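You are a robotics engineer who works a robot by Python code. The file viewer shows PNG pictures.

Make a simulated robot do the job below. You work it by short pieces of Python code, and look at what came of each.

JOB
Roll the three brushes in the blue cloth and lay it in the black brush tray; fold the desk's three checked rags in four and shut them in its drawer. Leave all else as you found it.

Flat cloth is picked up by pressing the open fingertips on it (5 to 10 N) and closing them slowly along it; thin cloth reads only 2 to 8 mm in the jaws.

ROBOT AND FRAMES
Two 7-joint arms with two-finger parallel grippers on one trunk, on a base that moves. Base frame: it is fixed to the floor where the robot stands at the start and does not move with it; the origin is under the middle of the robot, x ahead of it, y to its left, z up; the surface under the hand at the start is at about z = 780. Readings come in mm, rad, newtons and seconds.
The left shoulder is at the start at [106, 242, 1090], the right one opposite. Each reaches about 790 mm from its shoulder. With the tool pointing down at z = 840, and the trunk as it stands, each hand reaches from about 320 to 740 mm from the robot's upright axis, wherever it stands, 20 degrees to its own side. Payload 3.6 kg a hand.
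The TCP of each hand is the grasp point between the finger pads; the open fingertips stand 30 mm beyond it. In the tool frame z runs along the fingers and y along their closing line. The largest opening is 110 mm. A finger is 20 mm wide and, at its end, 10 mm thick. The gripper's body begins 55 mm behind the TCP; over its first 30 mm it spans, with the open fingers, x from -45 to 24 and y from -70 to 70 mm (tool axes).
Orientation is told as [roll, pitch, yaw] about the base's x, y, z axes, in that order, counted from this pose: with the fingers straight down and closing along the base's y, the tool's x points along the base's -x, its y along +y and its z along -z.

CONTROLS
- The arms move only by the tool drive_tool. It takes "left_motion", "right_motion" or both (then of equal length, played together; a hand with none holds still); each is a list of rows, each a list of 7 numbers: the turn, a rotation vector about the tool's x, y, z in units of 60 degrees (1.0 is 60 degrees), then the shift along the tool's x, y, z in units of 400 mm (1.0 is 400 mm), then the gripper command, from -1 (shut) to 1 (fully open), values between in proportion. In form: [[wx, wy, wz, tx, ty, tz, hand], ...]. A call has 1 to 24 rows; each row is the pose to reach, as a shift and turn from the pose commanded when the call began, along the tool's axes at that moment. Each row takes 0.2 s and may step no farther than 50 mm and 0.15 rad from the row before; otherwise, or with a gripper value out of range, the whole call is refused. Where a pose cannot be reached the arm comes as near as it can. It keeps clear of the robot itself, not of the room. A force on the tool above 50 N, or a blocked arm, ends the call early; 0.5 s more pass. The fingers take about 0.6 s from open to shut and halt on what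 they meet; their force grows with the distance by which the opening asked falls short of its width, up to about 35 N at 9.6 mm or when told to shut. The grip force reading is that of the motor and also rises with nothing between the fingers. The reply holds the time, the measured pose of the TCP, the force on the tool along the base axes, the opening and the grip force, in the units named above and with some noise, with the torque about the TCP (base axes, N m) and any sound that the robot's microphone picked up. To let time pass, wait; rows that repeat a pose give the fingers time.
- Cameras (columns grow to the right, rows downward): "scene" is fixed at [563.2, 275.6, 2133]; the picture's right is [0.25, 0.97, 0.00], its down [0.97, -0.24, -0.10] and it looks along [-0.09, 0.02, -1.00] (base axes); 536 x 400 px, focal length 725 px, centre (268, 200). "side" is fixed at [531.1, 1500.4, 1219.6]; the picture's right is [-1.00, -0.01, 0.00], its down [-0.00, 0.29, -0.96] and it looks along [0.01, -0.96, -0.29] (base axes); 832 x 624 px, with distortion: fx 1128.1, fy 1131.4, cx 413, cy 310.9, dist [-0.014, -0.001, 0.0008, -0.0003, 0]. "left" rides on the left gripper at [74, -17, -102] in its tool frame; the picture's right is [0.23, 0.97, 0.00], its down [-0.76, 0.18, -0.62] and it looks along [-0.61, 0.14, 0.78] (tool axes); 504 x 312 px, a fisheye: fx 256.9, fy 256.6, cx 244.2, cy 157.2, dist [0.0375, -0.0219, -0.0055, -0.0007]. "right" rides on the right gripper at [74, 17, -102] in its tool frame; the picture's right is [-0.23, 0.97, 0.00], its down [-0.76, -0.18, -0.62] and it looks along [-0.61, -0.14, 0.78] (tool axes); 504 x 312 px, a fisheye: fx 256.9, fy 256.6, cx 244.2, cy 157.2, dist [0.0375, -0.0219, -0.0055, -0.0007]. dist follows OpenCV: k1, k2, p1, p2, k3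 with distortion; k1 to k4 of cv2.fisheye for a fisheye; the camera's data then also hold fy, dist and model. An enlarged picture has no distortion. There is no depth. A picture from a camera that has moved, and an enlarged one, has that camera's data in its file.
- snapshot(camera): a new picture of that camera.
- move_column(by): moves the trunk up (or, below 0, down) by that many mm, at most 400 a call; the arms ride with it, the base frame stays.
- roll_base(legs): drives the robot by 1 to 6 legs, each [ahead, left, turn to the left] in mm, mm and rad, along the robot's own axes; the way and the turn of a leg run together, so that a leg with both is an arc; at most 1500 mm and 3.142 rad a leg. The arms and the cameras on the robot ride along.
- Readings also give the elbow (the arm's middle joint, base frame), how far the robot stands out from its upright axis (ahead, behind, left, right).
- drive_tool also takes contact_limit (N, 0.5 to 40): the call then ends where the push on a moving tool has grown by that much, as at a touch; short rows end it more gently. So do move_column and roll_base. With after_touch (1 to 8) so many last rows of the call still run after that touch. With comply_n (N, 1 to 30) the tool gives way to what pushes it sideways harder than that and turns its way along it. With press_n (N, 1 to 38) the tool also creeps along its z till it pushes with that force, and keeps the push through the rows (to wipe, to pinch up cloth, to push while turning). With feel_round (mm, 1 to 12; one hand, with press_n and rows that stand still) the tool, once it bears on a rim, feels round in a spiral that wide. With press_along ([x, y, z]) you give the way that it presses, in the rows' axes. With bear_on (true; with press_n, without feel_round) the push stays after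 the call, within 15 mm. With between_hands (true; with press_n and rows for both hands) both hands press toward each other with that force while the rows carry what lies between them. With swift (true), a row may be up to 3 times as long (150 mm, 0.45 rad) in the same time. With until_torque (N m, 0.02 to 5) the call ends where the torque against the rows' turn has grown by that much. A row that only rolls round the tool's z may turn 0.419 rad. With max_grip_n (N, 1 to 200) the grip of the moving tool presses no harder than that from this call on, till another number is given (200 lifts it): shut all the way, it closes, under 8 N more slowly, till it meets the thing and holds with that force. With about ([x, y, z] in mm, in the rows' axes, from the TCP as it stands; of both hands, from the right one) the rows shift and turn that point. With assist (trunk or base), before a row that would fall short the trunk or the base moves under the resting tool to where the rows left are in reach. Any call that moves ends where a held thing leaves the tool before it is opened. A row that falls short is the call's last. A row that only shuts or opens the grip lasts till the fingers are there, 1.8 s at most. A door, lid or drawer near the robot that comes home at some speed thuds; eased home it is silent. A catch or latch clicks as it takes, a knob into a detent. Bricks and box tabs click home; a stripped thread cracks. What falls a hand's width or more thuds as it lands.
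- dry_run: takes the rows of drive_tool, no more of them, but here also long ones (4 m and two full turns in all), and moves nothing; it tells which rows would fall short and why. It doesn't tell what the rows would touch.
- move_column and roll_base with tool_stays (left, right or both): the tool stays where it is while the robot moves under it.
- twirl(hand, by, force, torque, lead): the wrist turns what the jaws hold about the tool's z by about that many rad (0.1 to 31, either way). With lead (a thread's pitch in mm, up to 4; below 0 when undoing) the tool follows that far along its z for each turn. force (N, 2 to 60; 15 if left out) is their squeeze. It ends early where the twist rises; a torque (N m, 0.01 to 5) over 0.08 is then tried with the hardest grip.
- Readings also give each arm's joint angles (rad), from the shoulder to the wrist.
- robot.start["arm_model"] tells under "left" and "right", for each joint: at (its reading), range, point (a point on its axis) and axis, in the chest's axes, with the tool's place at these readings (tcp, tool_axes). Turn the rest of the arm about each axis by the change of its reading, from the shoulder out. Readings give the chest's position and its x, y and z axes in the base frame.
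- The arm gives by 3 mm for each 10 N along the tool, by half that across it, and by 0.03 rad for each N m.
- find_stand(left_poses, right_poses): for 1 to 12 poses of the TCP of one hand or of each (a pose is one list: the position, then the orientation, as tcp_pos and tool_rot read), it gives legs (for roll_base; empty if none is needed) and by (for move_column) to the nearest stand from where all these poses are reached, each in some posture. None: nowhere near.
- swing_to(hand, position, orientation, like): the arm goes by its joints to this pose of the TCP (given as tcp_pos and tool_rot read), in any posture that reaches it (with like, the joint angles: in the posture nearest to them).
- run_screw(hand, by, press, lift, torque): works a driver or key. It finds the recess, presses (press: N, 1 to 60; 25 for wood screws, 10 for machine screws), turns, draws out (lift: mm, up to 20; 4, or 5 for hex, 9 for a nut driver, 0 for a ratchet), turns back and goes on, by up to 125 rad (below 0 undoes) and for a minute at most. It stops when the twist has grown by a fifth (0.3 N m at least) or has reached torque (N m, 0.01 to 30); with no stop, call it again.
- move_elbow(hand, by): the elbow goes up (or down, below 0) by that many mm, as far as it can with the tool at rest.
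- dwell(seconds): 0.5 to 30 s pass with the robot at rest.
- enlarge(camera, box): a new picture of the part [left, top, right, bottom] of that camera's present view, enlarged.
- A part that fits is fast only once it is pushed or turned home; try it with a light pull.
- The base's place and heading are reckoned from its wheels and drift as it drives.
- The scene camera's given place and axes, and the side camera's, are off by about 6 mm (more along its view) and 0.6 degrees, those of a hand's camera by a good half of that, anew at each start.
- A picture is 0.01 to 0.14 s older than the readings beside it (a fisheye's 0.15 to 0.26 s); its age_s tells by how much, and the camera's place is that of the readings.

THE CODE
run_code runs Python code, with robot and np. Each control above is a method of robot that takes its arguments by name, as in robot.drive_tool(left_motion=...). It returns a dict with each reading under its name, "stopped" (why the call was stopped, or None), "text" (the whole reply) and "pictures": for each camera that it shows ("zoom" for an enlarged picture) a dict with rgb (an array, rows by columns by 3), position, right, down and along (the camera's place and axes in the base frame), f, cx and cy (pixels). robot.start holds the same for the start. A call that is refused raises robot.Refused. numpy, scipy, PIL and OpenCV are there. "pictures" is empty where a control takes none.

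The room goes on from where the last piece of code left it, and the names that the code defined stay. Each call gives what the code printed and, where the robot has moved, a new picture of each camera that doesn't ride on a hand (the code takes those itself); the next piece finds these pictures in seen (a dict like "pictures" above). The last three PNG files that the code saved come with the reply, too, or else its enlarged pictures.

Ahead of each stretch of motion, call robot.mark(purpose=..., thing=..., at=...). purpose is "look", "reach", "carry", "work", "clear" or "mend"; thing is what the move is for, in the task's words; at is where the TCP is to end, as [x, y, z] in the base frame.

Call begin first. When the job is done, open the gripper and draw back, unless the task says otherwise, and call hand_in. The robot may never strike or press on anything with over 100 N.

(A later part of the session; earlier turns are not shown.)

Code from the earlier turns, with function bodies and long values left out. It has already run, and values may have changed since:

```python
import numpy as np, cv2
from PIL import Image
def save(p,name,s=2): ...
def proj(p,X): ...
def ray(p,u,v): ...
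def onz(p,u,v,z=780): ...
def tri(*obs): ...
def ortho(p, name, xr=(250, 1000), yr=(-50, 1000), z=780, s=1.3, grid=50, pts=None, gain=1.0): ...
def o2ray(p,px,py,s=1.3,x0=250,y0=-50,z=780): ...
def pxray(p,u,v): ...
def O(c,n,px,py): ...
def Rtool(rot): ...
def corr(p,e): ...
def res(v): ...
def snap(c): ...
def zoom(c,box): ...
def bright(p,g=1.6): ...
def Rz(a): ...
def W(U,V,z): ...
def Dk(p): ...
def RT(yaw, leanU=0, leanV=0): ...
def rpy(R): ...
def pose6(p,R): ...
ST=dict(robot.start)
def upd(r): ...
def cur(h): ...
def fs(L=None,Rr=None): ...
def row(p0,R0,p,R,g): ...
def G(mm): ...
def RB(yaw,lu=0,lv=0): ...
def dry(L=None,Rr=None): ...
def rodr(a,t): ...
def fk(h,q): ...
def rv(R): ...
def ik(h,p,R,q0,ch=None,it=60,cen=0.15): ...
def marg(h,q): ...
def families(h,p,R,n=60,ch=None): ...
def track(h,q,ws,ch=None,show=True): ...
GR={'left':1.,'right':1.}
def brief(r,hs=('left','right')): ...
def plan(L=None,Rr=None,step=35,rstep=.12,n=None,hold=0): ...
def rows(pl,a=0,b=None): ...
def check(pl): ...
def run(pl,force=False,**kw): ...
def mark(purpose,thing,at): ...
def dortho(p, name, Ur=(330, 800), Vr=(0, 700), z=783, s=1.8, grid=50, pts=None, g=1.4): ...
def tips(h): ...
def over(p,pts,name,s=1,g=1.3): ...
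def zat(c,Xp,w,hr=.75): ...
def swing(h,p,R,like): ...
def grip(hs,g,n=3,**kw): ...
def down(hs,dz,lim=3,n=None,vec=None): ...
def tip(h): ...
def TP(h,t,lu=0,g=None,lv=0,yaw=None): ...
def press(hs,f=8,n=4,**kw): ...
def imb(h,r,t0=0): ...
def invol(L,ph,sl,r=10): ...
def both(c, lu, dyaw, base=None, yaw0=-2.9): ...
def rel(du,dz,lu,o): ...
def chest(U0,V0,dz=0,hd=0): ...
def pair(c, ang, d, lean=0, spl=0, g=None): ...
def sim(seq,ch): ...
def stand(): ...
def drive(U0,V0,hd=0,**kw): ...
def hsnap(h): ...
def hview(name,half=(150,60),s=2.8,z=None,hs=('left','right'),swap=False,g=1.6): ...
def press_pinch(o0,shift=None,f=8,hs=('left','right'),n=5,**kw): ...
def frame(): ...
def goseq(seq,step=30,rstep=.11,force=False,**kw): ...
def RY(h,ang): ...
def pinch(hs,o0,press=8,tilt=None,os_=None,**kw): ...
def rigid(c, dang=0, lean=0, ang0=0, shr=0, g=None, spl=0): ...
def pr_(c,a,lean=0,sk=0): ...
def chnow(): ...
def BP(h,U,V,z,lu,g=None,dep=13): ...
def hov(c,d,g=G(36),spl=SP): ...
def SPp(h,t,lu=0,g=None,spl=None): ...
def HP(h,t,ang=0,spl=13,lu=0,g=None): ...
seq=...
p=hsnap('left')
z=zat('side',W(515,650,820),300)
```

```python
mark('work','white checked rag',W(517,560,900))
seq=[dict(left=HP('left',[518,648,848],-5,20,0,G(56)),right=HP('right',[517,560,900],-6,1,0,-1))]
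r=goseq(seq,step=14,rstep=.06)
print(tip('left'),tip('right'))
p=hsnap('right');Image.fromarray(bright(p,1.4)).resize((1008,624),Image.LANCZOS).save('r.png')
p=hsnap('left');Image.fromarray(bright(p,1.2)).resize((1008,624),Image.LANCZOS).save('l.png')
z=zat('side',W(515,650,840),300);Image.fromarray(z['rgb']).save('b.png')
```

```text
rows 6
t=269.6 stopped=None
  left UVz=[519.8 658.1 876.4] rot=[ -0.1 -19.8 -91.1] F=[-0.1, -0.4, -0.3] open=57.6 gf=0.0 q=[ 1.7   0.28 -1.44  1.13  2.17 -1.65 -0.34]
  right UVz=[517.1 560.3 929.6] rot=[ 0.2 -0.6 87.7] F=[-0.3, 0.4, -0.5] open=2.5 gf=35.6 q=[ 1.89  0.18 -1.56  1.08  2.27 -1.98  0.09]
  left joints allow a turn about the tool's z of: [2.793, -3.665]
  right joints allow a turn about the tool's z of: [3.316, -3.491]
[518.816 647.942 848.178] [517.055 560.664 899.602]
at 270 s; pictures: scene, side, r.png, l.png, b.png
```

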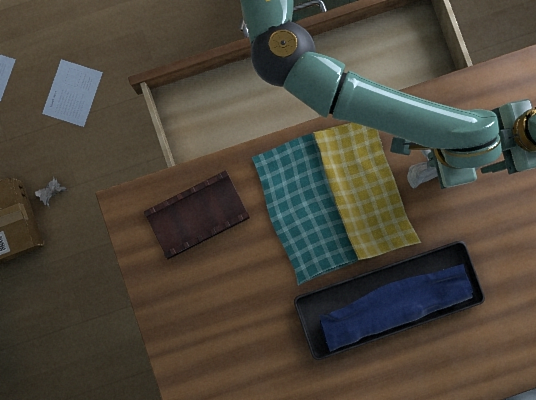

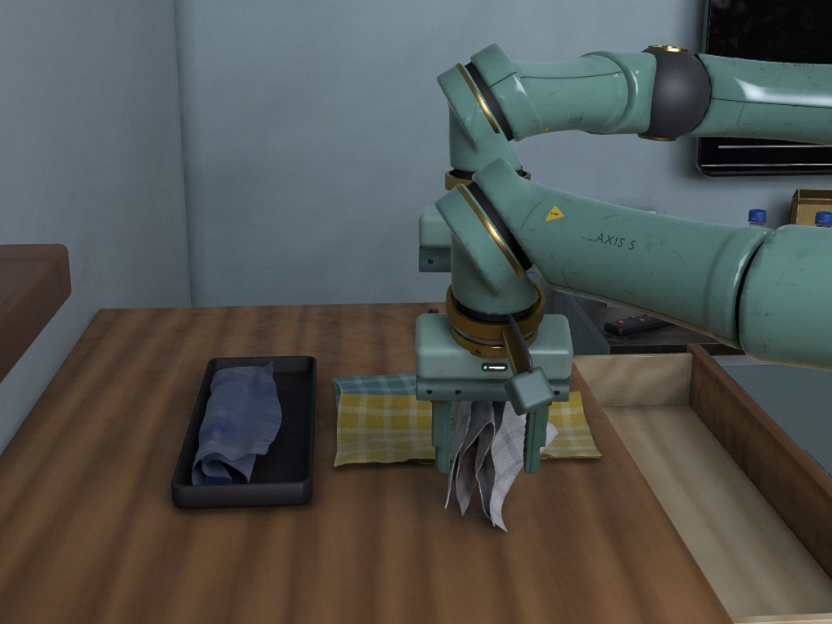

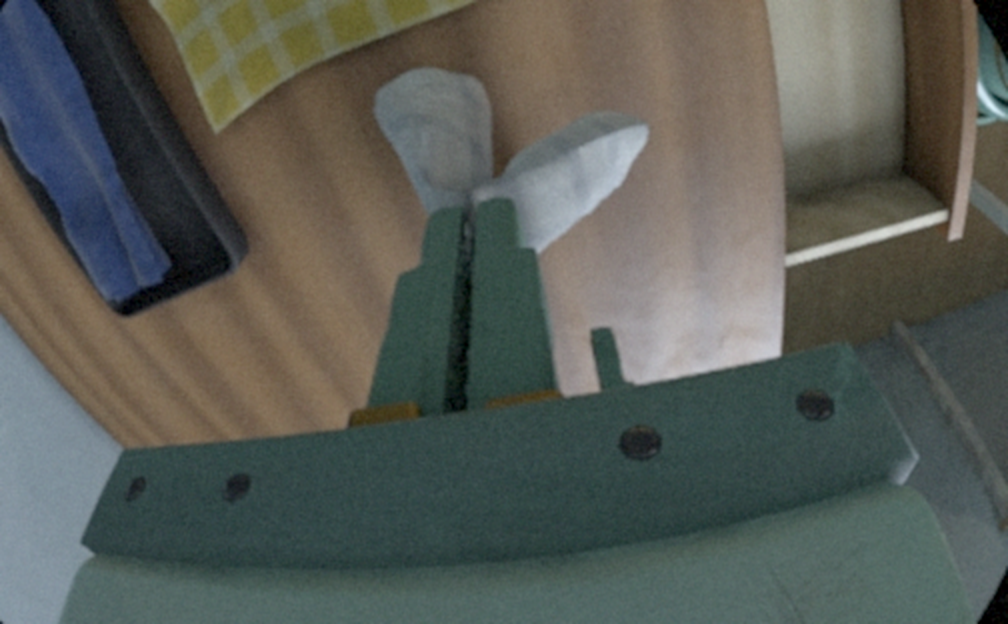

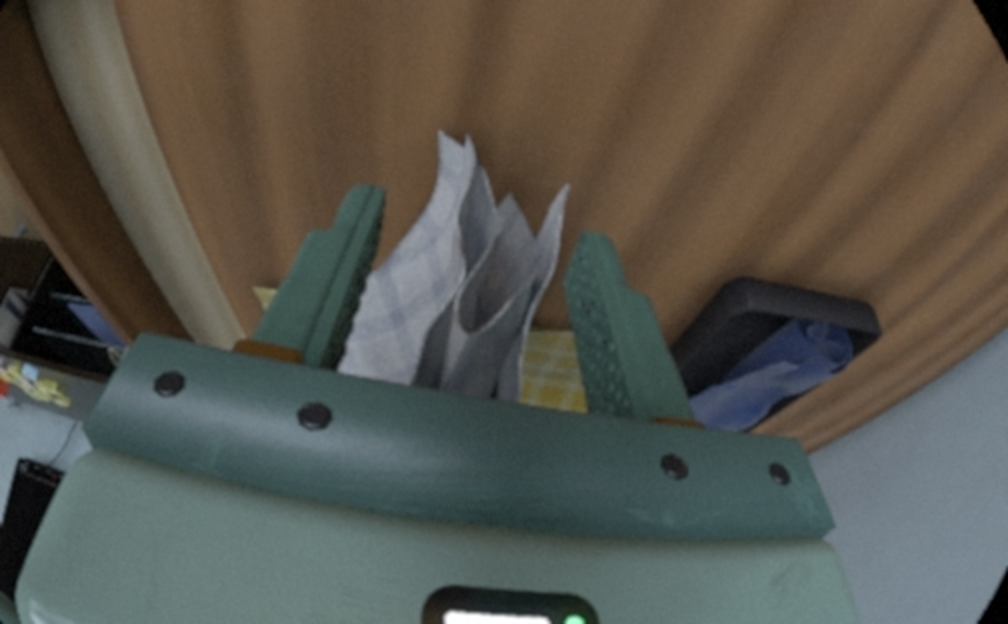

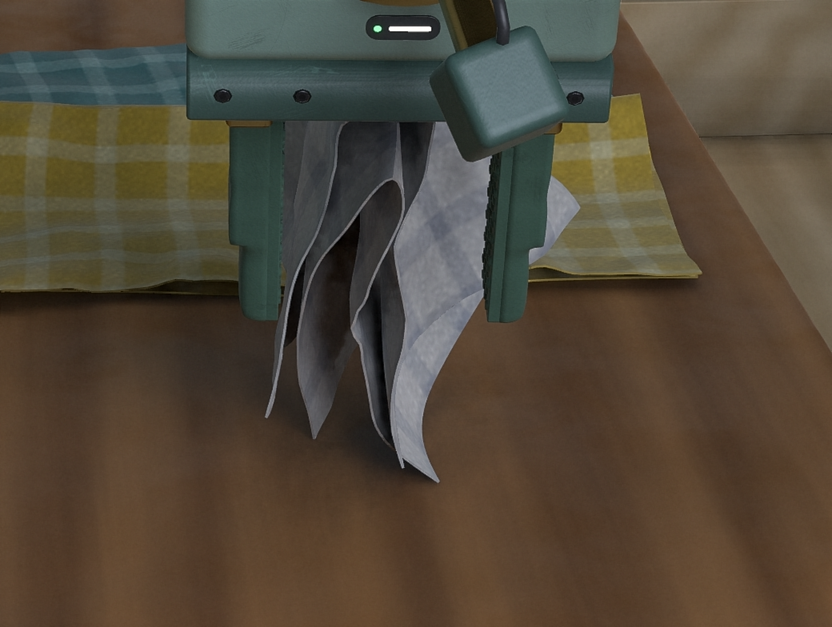

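```python
pl_=p
S=dict(of=(268,416),inf=(315,437),inn=(403,466),on=(438,482),apex=(390,180))
L=dict(of=(567,185),inf=(511,195),inn=(468,135),on=(440,130),apex=(470,332))
def tri2(p1,a,p2,b):
    d1=ray(p1,*a);d2=ray(p2,*b);d1=d1/np.linalg.norm(d1);d2=d2/np.linalg.norm(d2)
    t=np.linalg.lstsq(np.c_[d1,-d2],p2['position']-p1['position'],rcond=None)[0]
    x1=p1['position']+t[0]*d1;x2=p2['position']+t[1]*d2
    return Dk(x2).round(0),(x1-x2).round(1)
for k in S: print(k,tri2(z,S[k],pl_,(L[k][0]/2,L[k][1]/2)))
pr=hsnap('right')
z2=zat('scene',W(515,580,850),130);Image.fromarray(bright(z2,1.3)).save('a.png')
```

```text
of (array([553., 624., 794.]), array([ 1.6, -0.5,  1. ]))
inf (array([535., 589., 769.]), array([ 1.6, -0.4,  0.7]))
inn (array([511., 630., 780.]), array([ 4. , -0.6,  0.7]))
on (array([498., 624., 771.]), array([ 4.7, -0.6,  0.3]))
apex (array([520., 632., 873.]), array([ 0.8, -0.4,  0.9]))
at 270 s; pictures: a.png
```

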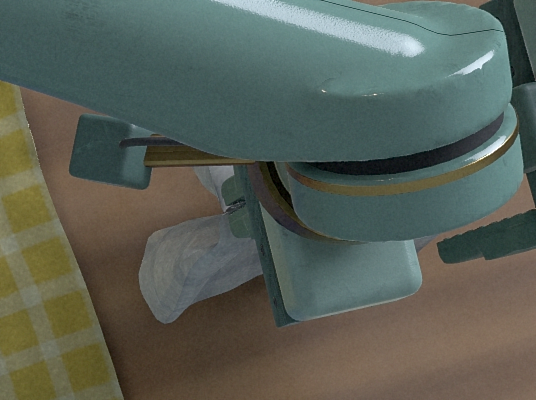

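```python
mark('reach','white checked rag',W(521,624,862))
seq=[dict(left=HP('left',[521,624,864],-5,28,0,G(50)),right=HP('right',[517,560,904],-6,1,0,-1))]
r=goseq(seq,step=10,rstep=.06)
print(tip('left'),tip('right'))
p=hsnap('left');Image.fromarray(bright(p,1.2)).resize((1008,624),Image.LANCZOS).save('l.png')
z=zat('side',W(515,650,840),300);Image.fromarray(z['rgb']).save('b.png')
z2=zat('scene',W(515,600,870),110);Image.fromarray(bright(z2,1.3)).save('a.png')
```

```text
rows 4
t=271.0 stopped=None
  left UVz=[521.8 638.  890.1] rot=[ -0.1 -28.2 -90.7] F=[0.0, -0.4, -0.1] open=49.7 gf=0.1 q=[ 1.67  0.28 -1.36  1.12  2.2  -1.58 -0.4 ]
  right UVz=[516.5 559.2 934.6] rot=[-0.3 -0.9 88.3] F=[-0.3, 0.1, -0.2] open=2.5 gf=35.7 q=[ 1.9   0.19 -1.55  1.1   2.27 -1.98  0.09]
  left joints allow a turn about the tool's z of: [2.793, -3.84]
  right joints allow a turn about the tool's z of: [3.316, -3.491]
[520.605 623.866 863.658] [516.721 559.596 904.604]
at 271 s; pictures: scene, side, l.png, b.png, a.png
```

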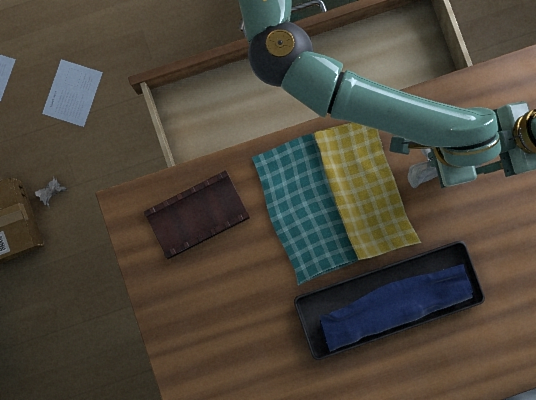

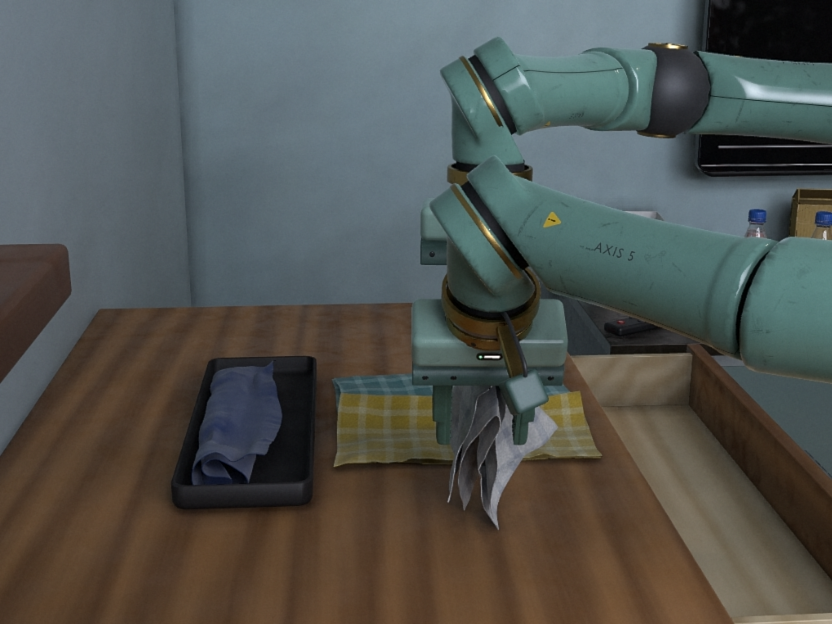

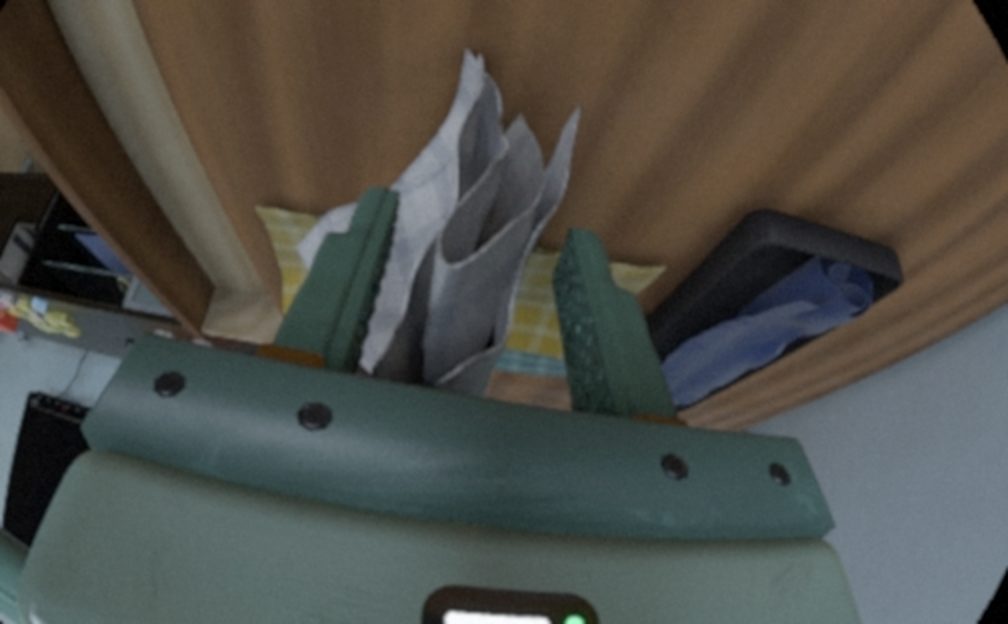

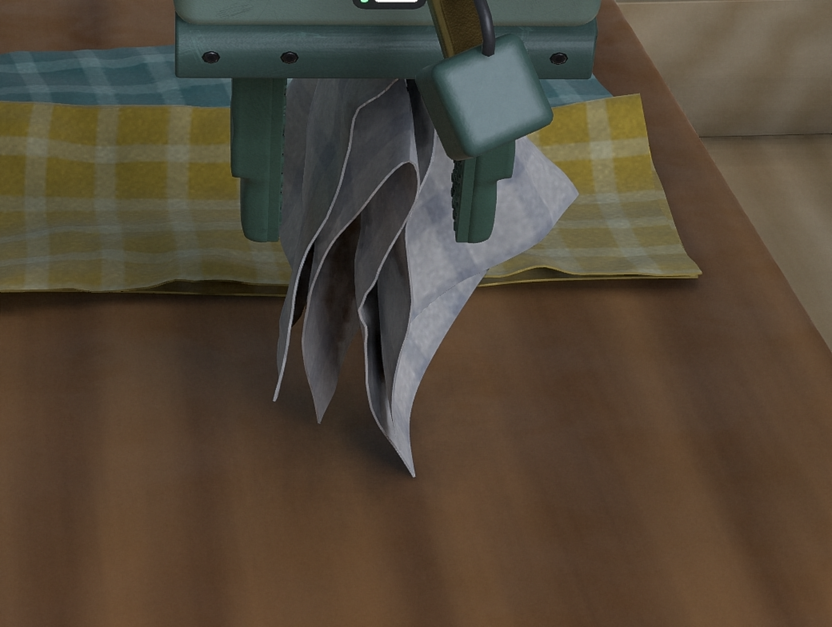

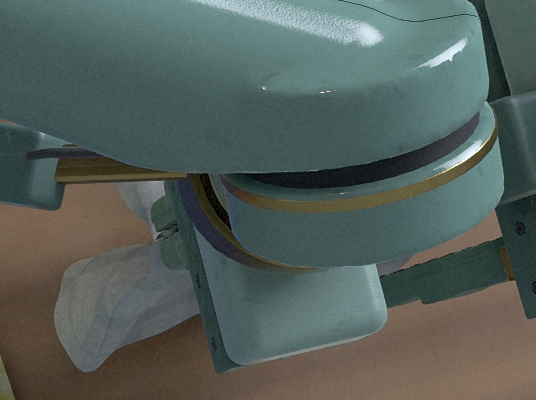

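```python
pl_=p
p0,R0=cur('left');o=ST['left_opening'] if 'left_opening' in ST else 49.7
def toolpt(x,y,zz): return p0+R0@np.array([x,y,zz])
ref=[toolpt(10,25,30),toolpt(10,-25,30),toolpt(10,35,30),toolpt(10,-35,30)]
print([np.round(proj(z,q),0) for q in ref])
print([np.round(np.array(proj(pl_,q))*2,0) for q in ref])
S=dict(of=(275,401),inf=(319,423),inn=(410,470),on=(414,476),apex=(408,163),oapex=(400,76))
L=dict(of=(579,108),inf=(521,114),inn=(481,55),on=(468,50),apex=(450,265),oapex=(420,392))
b=np.array(proj(z,ref[0]))+np.array(proj(z,ref[1]));b=b/2-np.array([(280+455)/2,242])
bl=(np.array(proj(pl_,ref[0]))+np.array(proj(pl_,ref[1])))-np.array([(398+570)/2,(189+228)/2])
print(b,bl)
for k in S:
    X,e=tri2(z,np.array(S[k])+b,pl_,(np.array(L[k])+bl)/2);print(k,X,e,'tool',(R0.T@(W(*X)-p0)).round(0))
```

```text
[array([300., 228.]), array([473., 229.]), array([266., 227.]), array([508., 229.])]
[array([571., 223.]), array([403., 188.]), array([602., 231.]), array([369., 182.])]
[ 19.132 -13.806] [ 3.136 -2.546]
of [549. 634. 810.] [-0.9  0.3 -0.6] tool [36. 28. 71.]
inf [533. 604. 788.] [-1.1  0.3 -0.5] tool [ 19.  14. 106.]
inn [513. 629. 785.] [-5.6  0.9 -1. ] tool [41. -8. 97.]
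on [507. 627. 781.] [-1.9  0.3 -0.2] tool [ 41. -14. 102.]
apex [514. 659. 894.] [ 0. -0.  0.] tool [ 16.  -9. -13.]
oapex [511. 645. 918.] [ 3.2  1.  -3.2] tool [ -8. -11. -27.]
at 271 s; pictures: none, as the robot has not moved
```

```python
mark('reach','white checked rag',W(519,637,879))
pl=plan([HP('left',[519,637,879],-4,27,0,G(34))],step=9)
last=pl['left'][-1]
pl['left']+=[(last[0],last[1],G(o)) for o in (22,10,0,0)]
r=run(pl)
print(tip('left'),tip('right'))
p=hsnap('left');Image.fromarray(bright(p,1.2)).resize((1008,624),Image.LANCZOS).save('l.png')
z=zat('side',W(515,650,840),300);Image.fromarray(z['rgb']).save('b.png')
pr=hsnap('right');Image.fromarray(bright(pr,1.4)).resize((1008,624),Image.LANCZOS).save('r.png')
```

```text
t=278.0 stopped=None
  left UVz=[519.8 651.1 905.8] rot=[  0.  -27.1 -90.2] F=[0.1, -0.6, 0.2] open=3.2 gf=13.4 q=[ 1.7   0.31 -1.36  1.16  2.22 -1.62 -0.35]
  left_mean force: [0.08, -0.44, -0.01]
  right_mean force: [-0.13, 0.17, -0.25]
  left joints allow a turn about the tool's z of: [2.793, -3.665]
[518.798 637.423 879.094] [516.729 559.696 904.504]
at 278 s; pictures: scene, side, l.png, b.png, r.png
```

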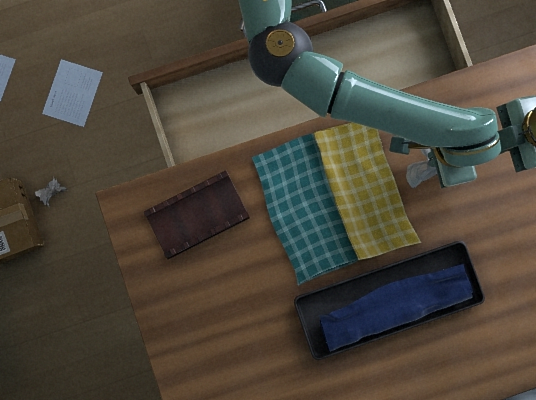

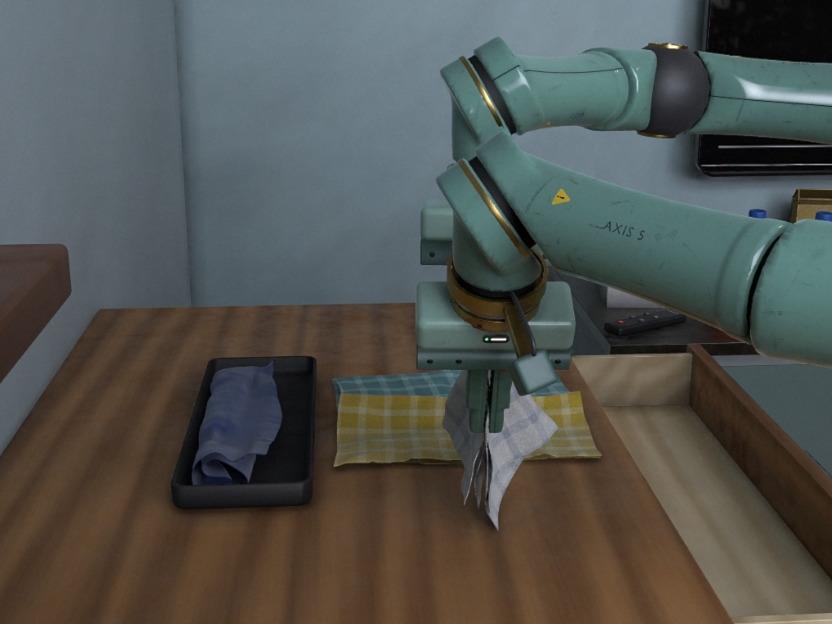

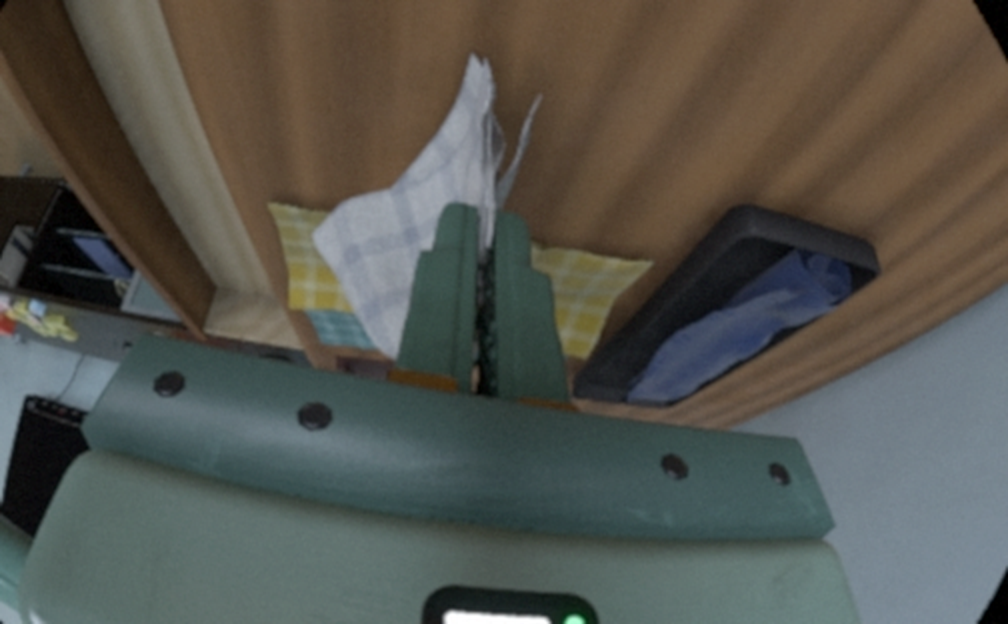

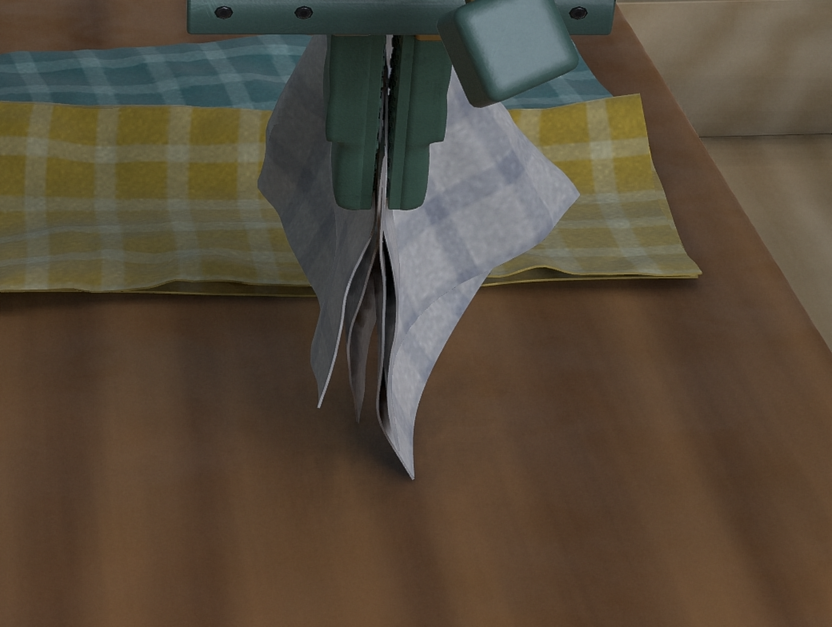

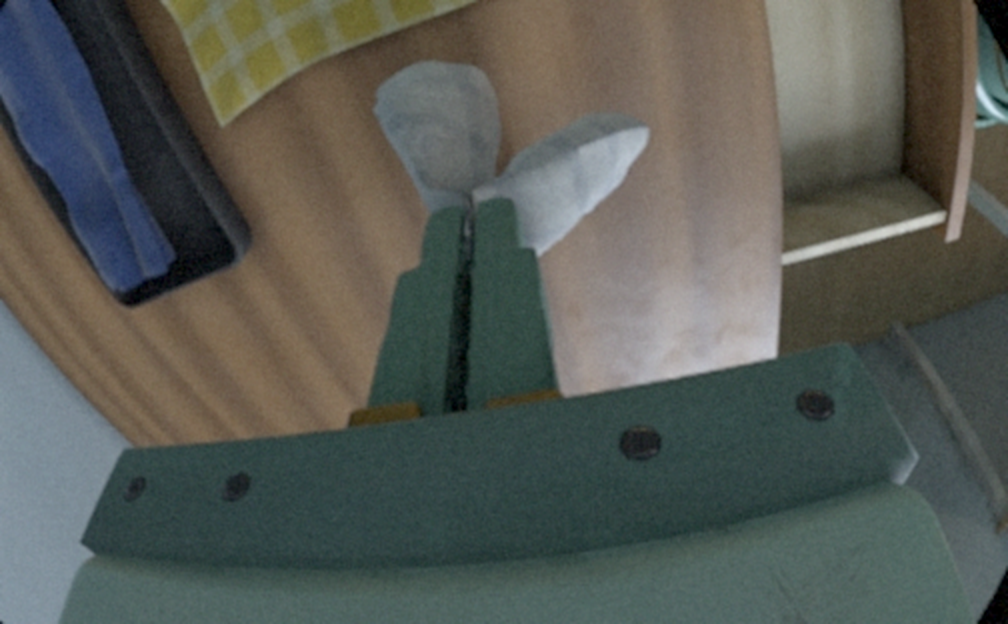

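```python
def PP(c,lean,phi,d=83,dl=6,spl=(13,15),g=-1,ang=0,du=-5):
    # pair holding a hanging rag; phi: direction of the cloth from straight down toward +U; dl: left tip that much further along the cloth
    off=np.array([du+dl*np.sin(np.radians(phi)),d,-dl*np.cos(np.radians(phi))])/2;c=np.array(c,float)
    return dict(left=HP('left',c+off,ang,spl[0],lean,g),right=HP('right',c-off,ang,spl[1],lean,g))
def mk(seq,step=30,rstep=.11): return plan([s['left'] for s in seq],[s['right'] for s in seq],step=step,rstep=rstep)
print(tip('left'),tip('right'),GR,stand())
for le in (20,12,5):
    seq=[PP((503,597,897),25,15),PP((450,597,868),28,45),PP((400,597,830),28,70),PP((355,597,795),25,90),PP((325,597,752),22,90),PP((295,597,712),max(le,15),90),PP((268,597,693),le,90),PP((245,597,689),le,90),PP((220,597,700),le,90)]
    pl=mk(seq,step=40,rstep=.13);print(le,len(pl['left']),check(pl)[:600])
```

```text
[518.798 637.423 879.094] [516.729 559.696 904.504] {'left': -1.0, 'right': -1.0} [-107.685  622.867   -0.176]
20 17 every row is in reach
12 17 every row is in reach
5 17 every row is in reach
at 278 s; pictures: scene, side
```

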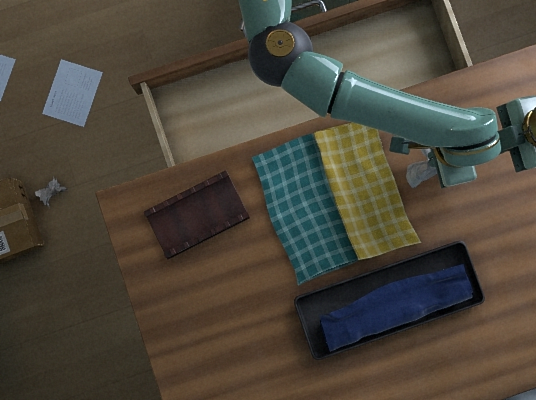

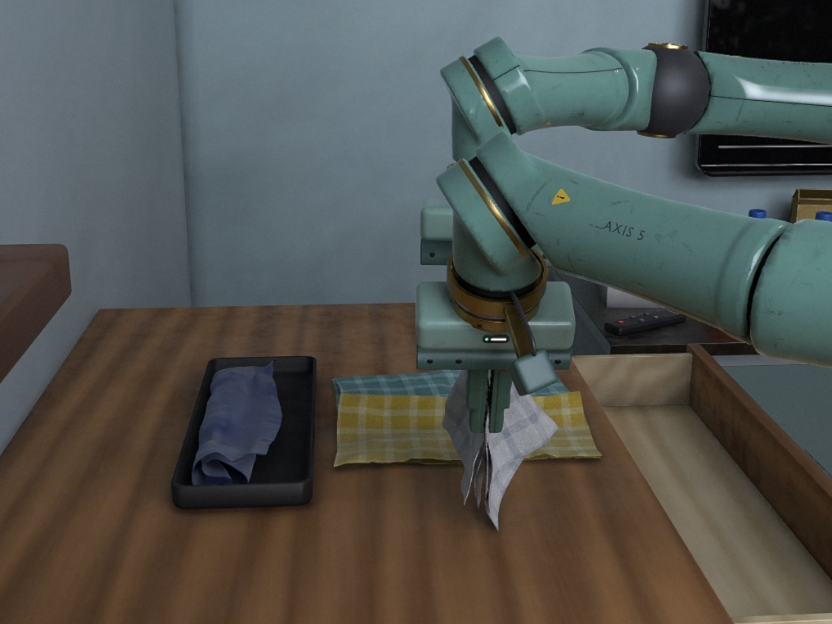

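```python
mark('carry','white checked rag',W(248,597,722))
seq=[PP((506,598,899),18,10),PP((485,598,888),28,25)]
r=goseq(seq,step=20,rstep=.1)
print(tip('left'),tip('right'))
p=hsnap('left');Image.fromarray(bright(p,1.2)).resize((1008,624),Image.LANCZOS).save('l.png')
z=zat('side',W(495,630,850),300);Image.fromarray(z['rgb']).save('b.png')
pr=hsnap('right');Image.fromarray(bright(pr,1.4)).resize((1008,624),Image.LANCZOS).save('r.png')
```

```text
rows 8
t=280.1 stopped=None
  left UVz=[470.7 646.6 911.5] rot=[ 28.6 -11.3 -92.2] F=[-0.2, -0.5, 0.2] open=3.2 gf=13.5 q=[ 1.82  0.44 -1.59  1.82  1.54 -1.48  0.26]
  right UVz=[472.1 549.3 916.3] rot=[-28.8 -13.6 100.9] F=[-0.3, 0.0, -0.5] open=2.5 gf=35.0 q=[ 1.71  0.58 -1.45  1.88  1.54 -1.5   0.14]
  left joints allow a turn about the tool's z of: [3.142, -2.618]
  right joints allow a turn about the tool's z of: [2.793, -3.142]
[484.396 639.935 885.668] [485.627 557.153 890.736]
at 281 s; pictures: scene, side, l.png, b.png, r.png
```

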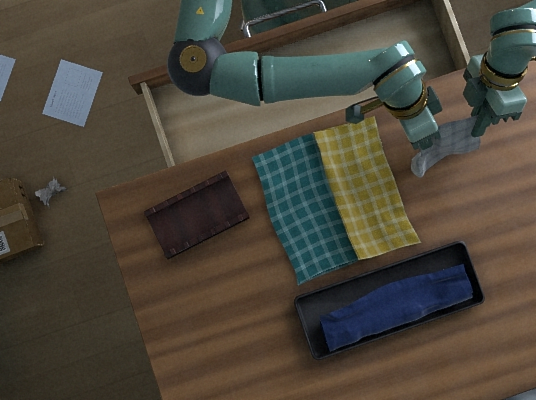

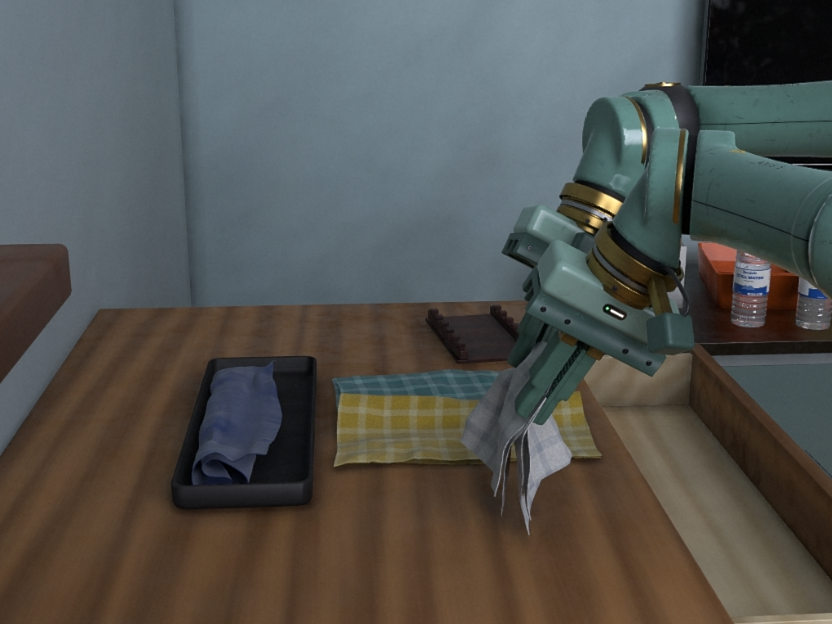

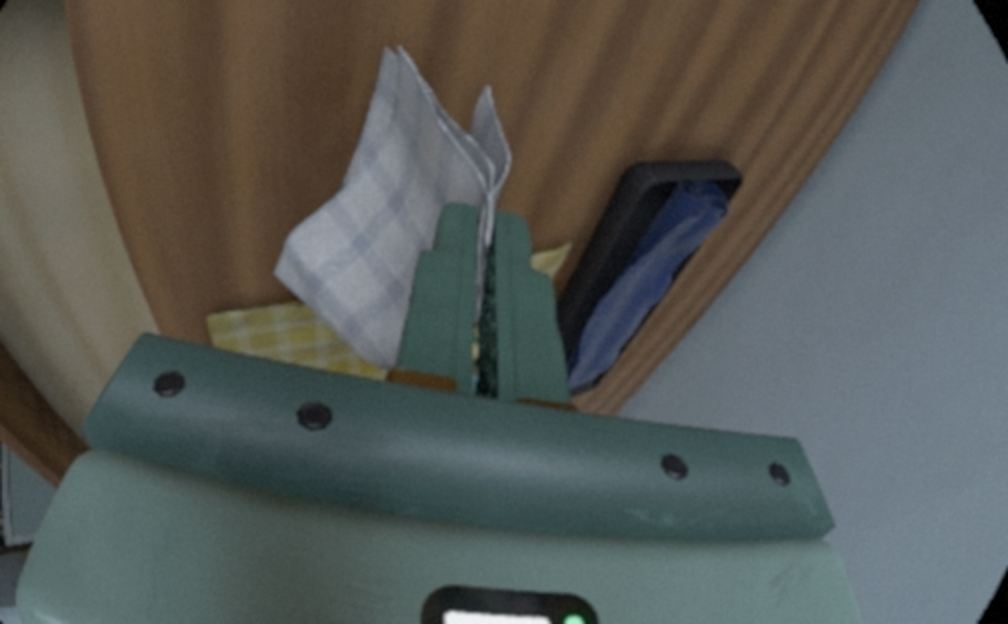

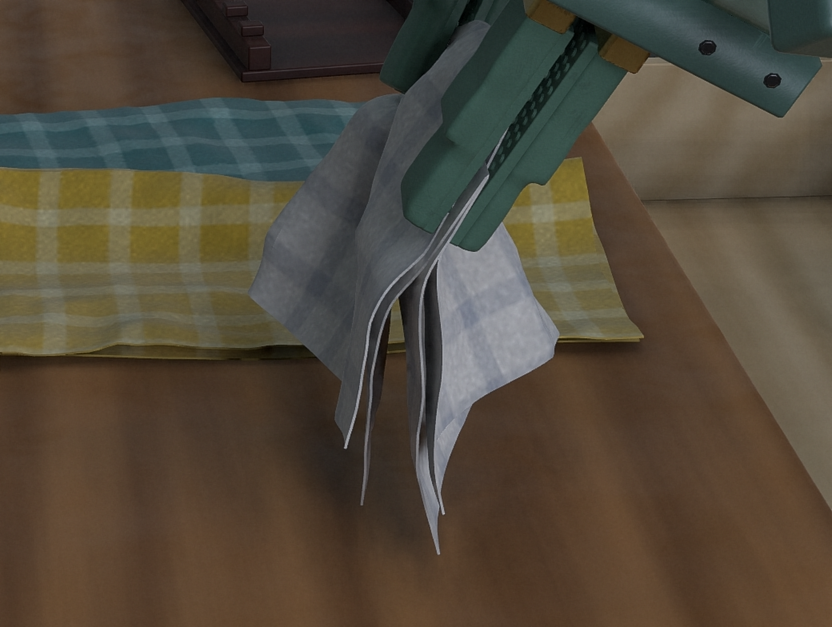

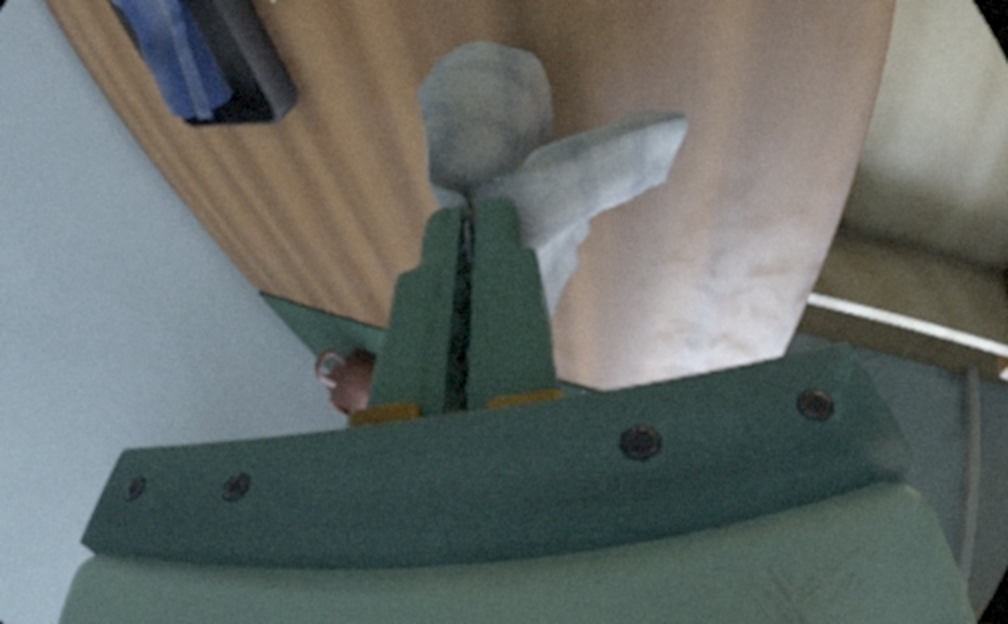

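```python
seq=[PP((460,599,868),30,35),PP((420,600,850),30,55),PP((378,600,822),28,75)]
r=goseq(seq,step=18,rstep=.1)
print(tip('left'),tip('right'))
z=zat('side',W(420,630,820),300);Image.fromarray(z['rgb']).save('b.png')
pr=hsnap('right');Image.fromarray(bright(pr,1.4)).resize((1008,624),Image.LANCZOS).save('r.png')
z2=zat('scene',W(420,600,800),130);Image.fromarray(bright(z2,1.3)).save('a.png')
```

```text
rows 10
t=283.2 stopped=None
  left UVz=[363.6 648.5 846.7] rot=[ 28.7 -11.7 -92.1] F=[0.2, -0.6, 0.2] open=3.2 gf=13.2 q=[ 1.71  0.48 -1.72  2.19  1.31 -1.59  0.67]
  right UVz=[364.8 550.3 847.9] rot=[-28.7 -12.9 101.2] F=[0.0, -0.4, -0.1] open=2.5 gf=34.9 q=[ 1.57  0.65 -1.57  2.26  1.29 -1.59  0.5 ]
  left joints allow a turn about the tool's z of: [4.189, -2.443]
  right joints allow a turn about the tool's z of: [2.618, -4.014]
[377.424 641.667 820.933] [378.32  557.914 822.25 ]
at 283 s; pictures: scene, side, b.png, r.png, a.png
```

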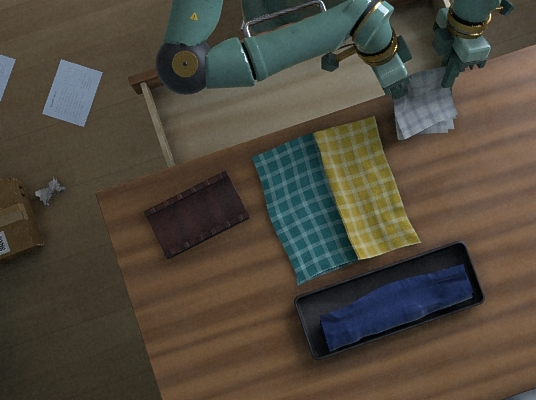

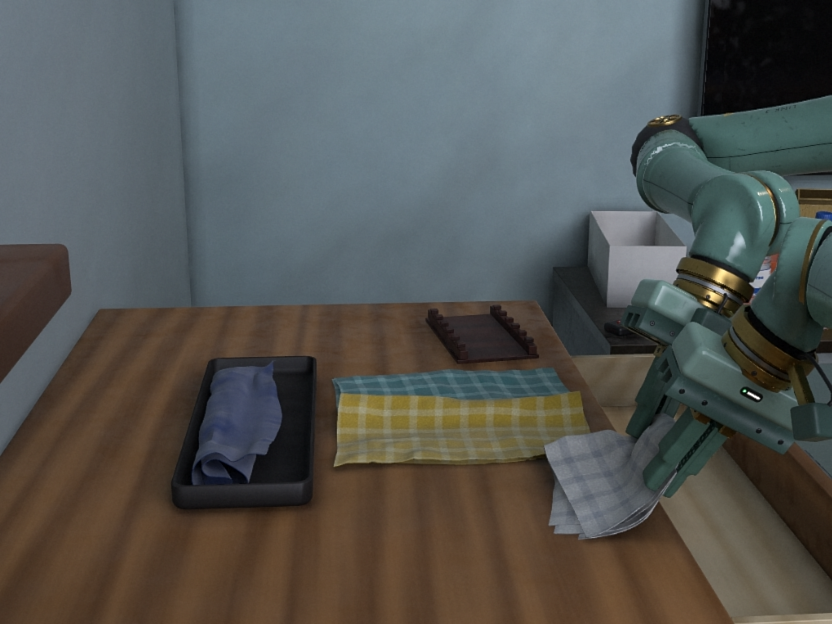

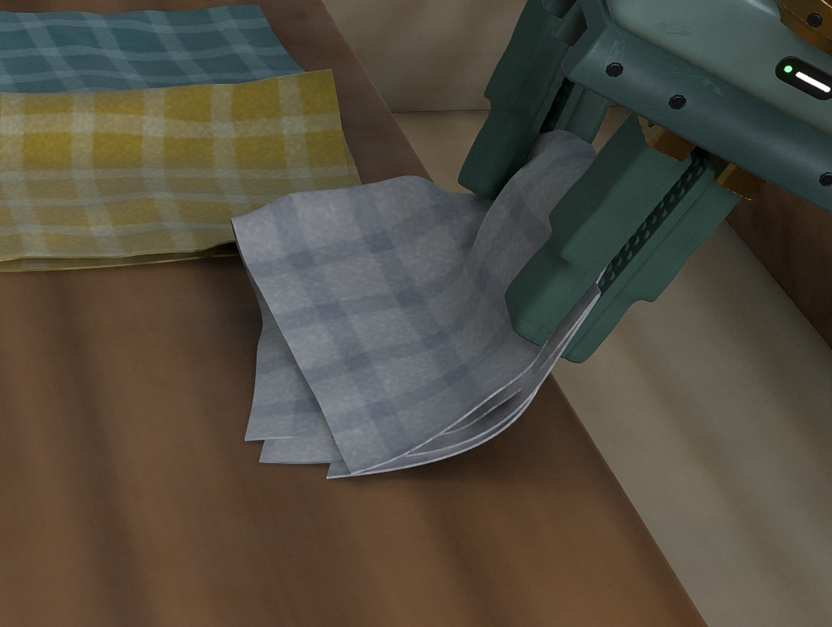

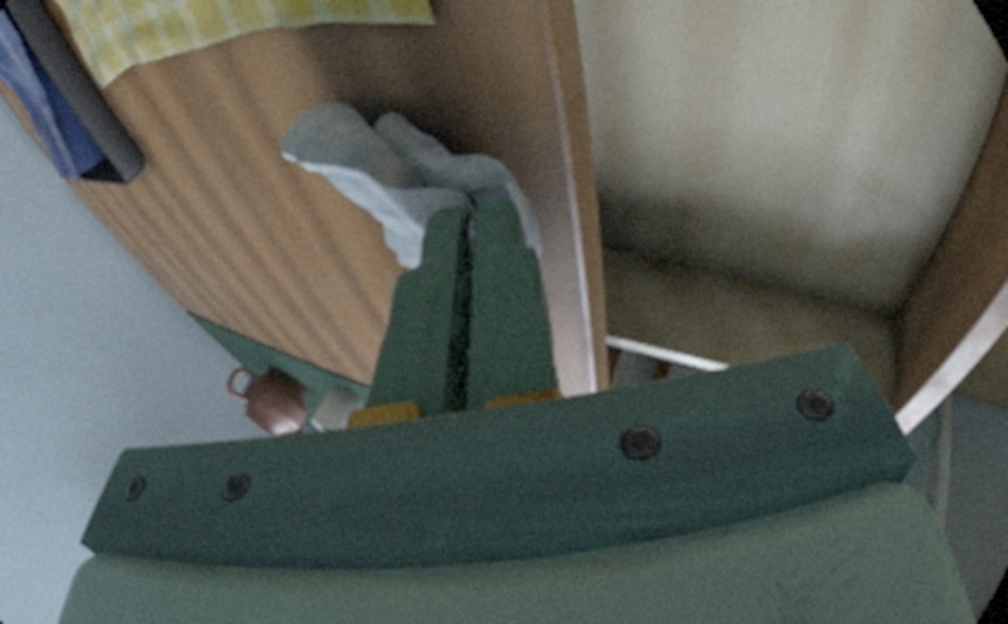

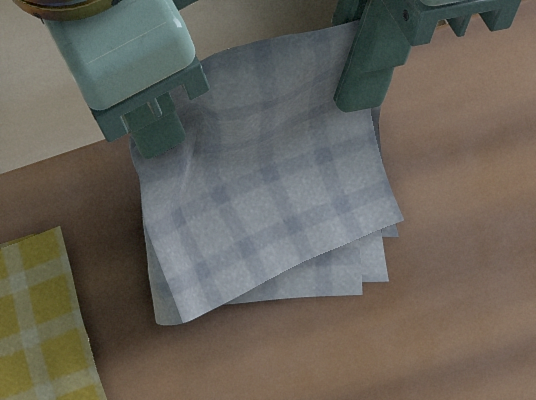

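```python
seq=[PP((350,600,793),24,90),PP((326,599,756),18,90),PP((301,598,722),12,90),PP((274,597,701),7,90),PP((250,596,694),3,90)]
r=goseq(seq,step=20,rstep=.08)
print(tip('left'),tip('right'))
p=hsnap('left');Image.fromarray(bright(p,1.4)).resize((1008,624),Image.LANCZOS).save('l.png')
pr=hsnap('right');Image.fromarray(bright(pr,1.6)).resize((1008,624),Image.LANCZOS).save('r.png')
z=zat('side',W(290,620,720),260);Image.fromarray(bright(z,1.3)).save('b.png')
```

```text
rows 12
t=286.6 stopped=None
  left UVz=[249.2 644.9 723.5] rot=[  3.2 -12.8 -87.1] F=[0.7, -0.8, 2.0] open=3.2 gf=13.8 q=[ 1.46  0.44 -1.85  2.14  1.35 -1.43  0.65]
  right UVz=[248.6 546.4 722.9] rot=[ -3.4 -15.1  95. ] F=[-0.1, 0.0, -0.3] open=2.5 gf=35.0 q=[ 1.31  0.65 -1.71  2.23  1.31 -1.45  0.48]
  left joints allow a turn about the tool's z of: [4.189, -2.443]
  right joints allow a turn about the tool's z of: [2.618, -4.014]
[250.807 638.26  694.295] [250.255 554.201 693.99 ]
at 287 s; pictures: scene, side, l.png, r.png, b.png
```

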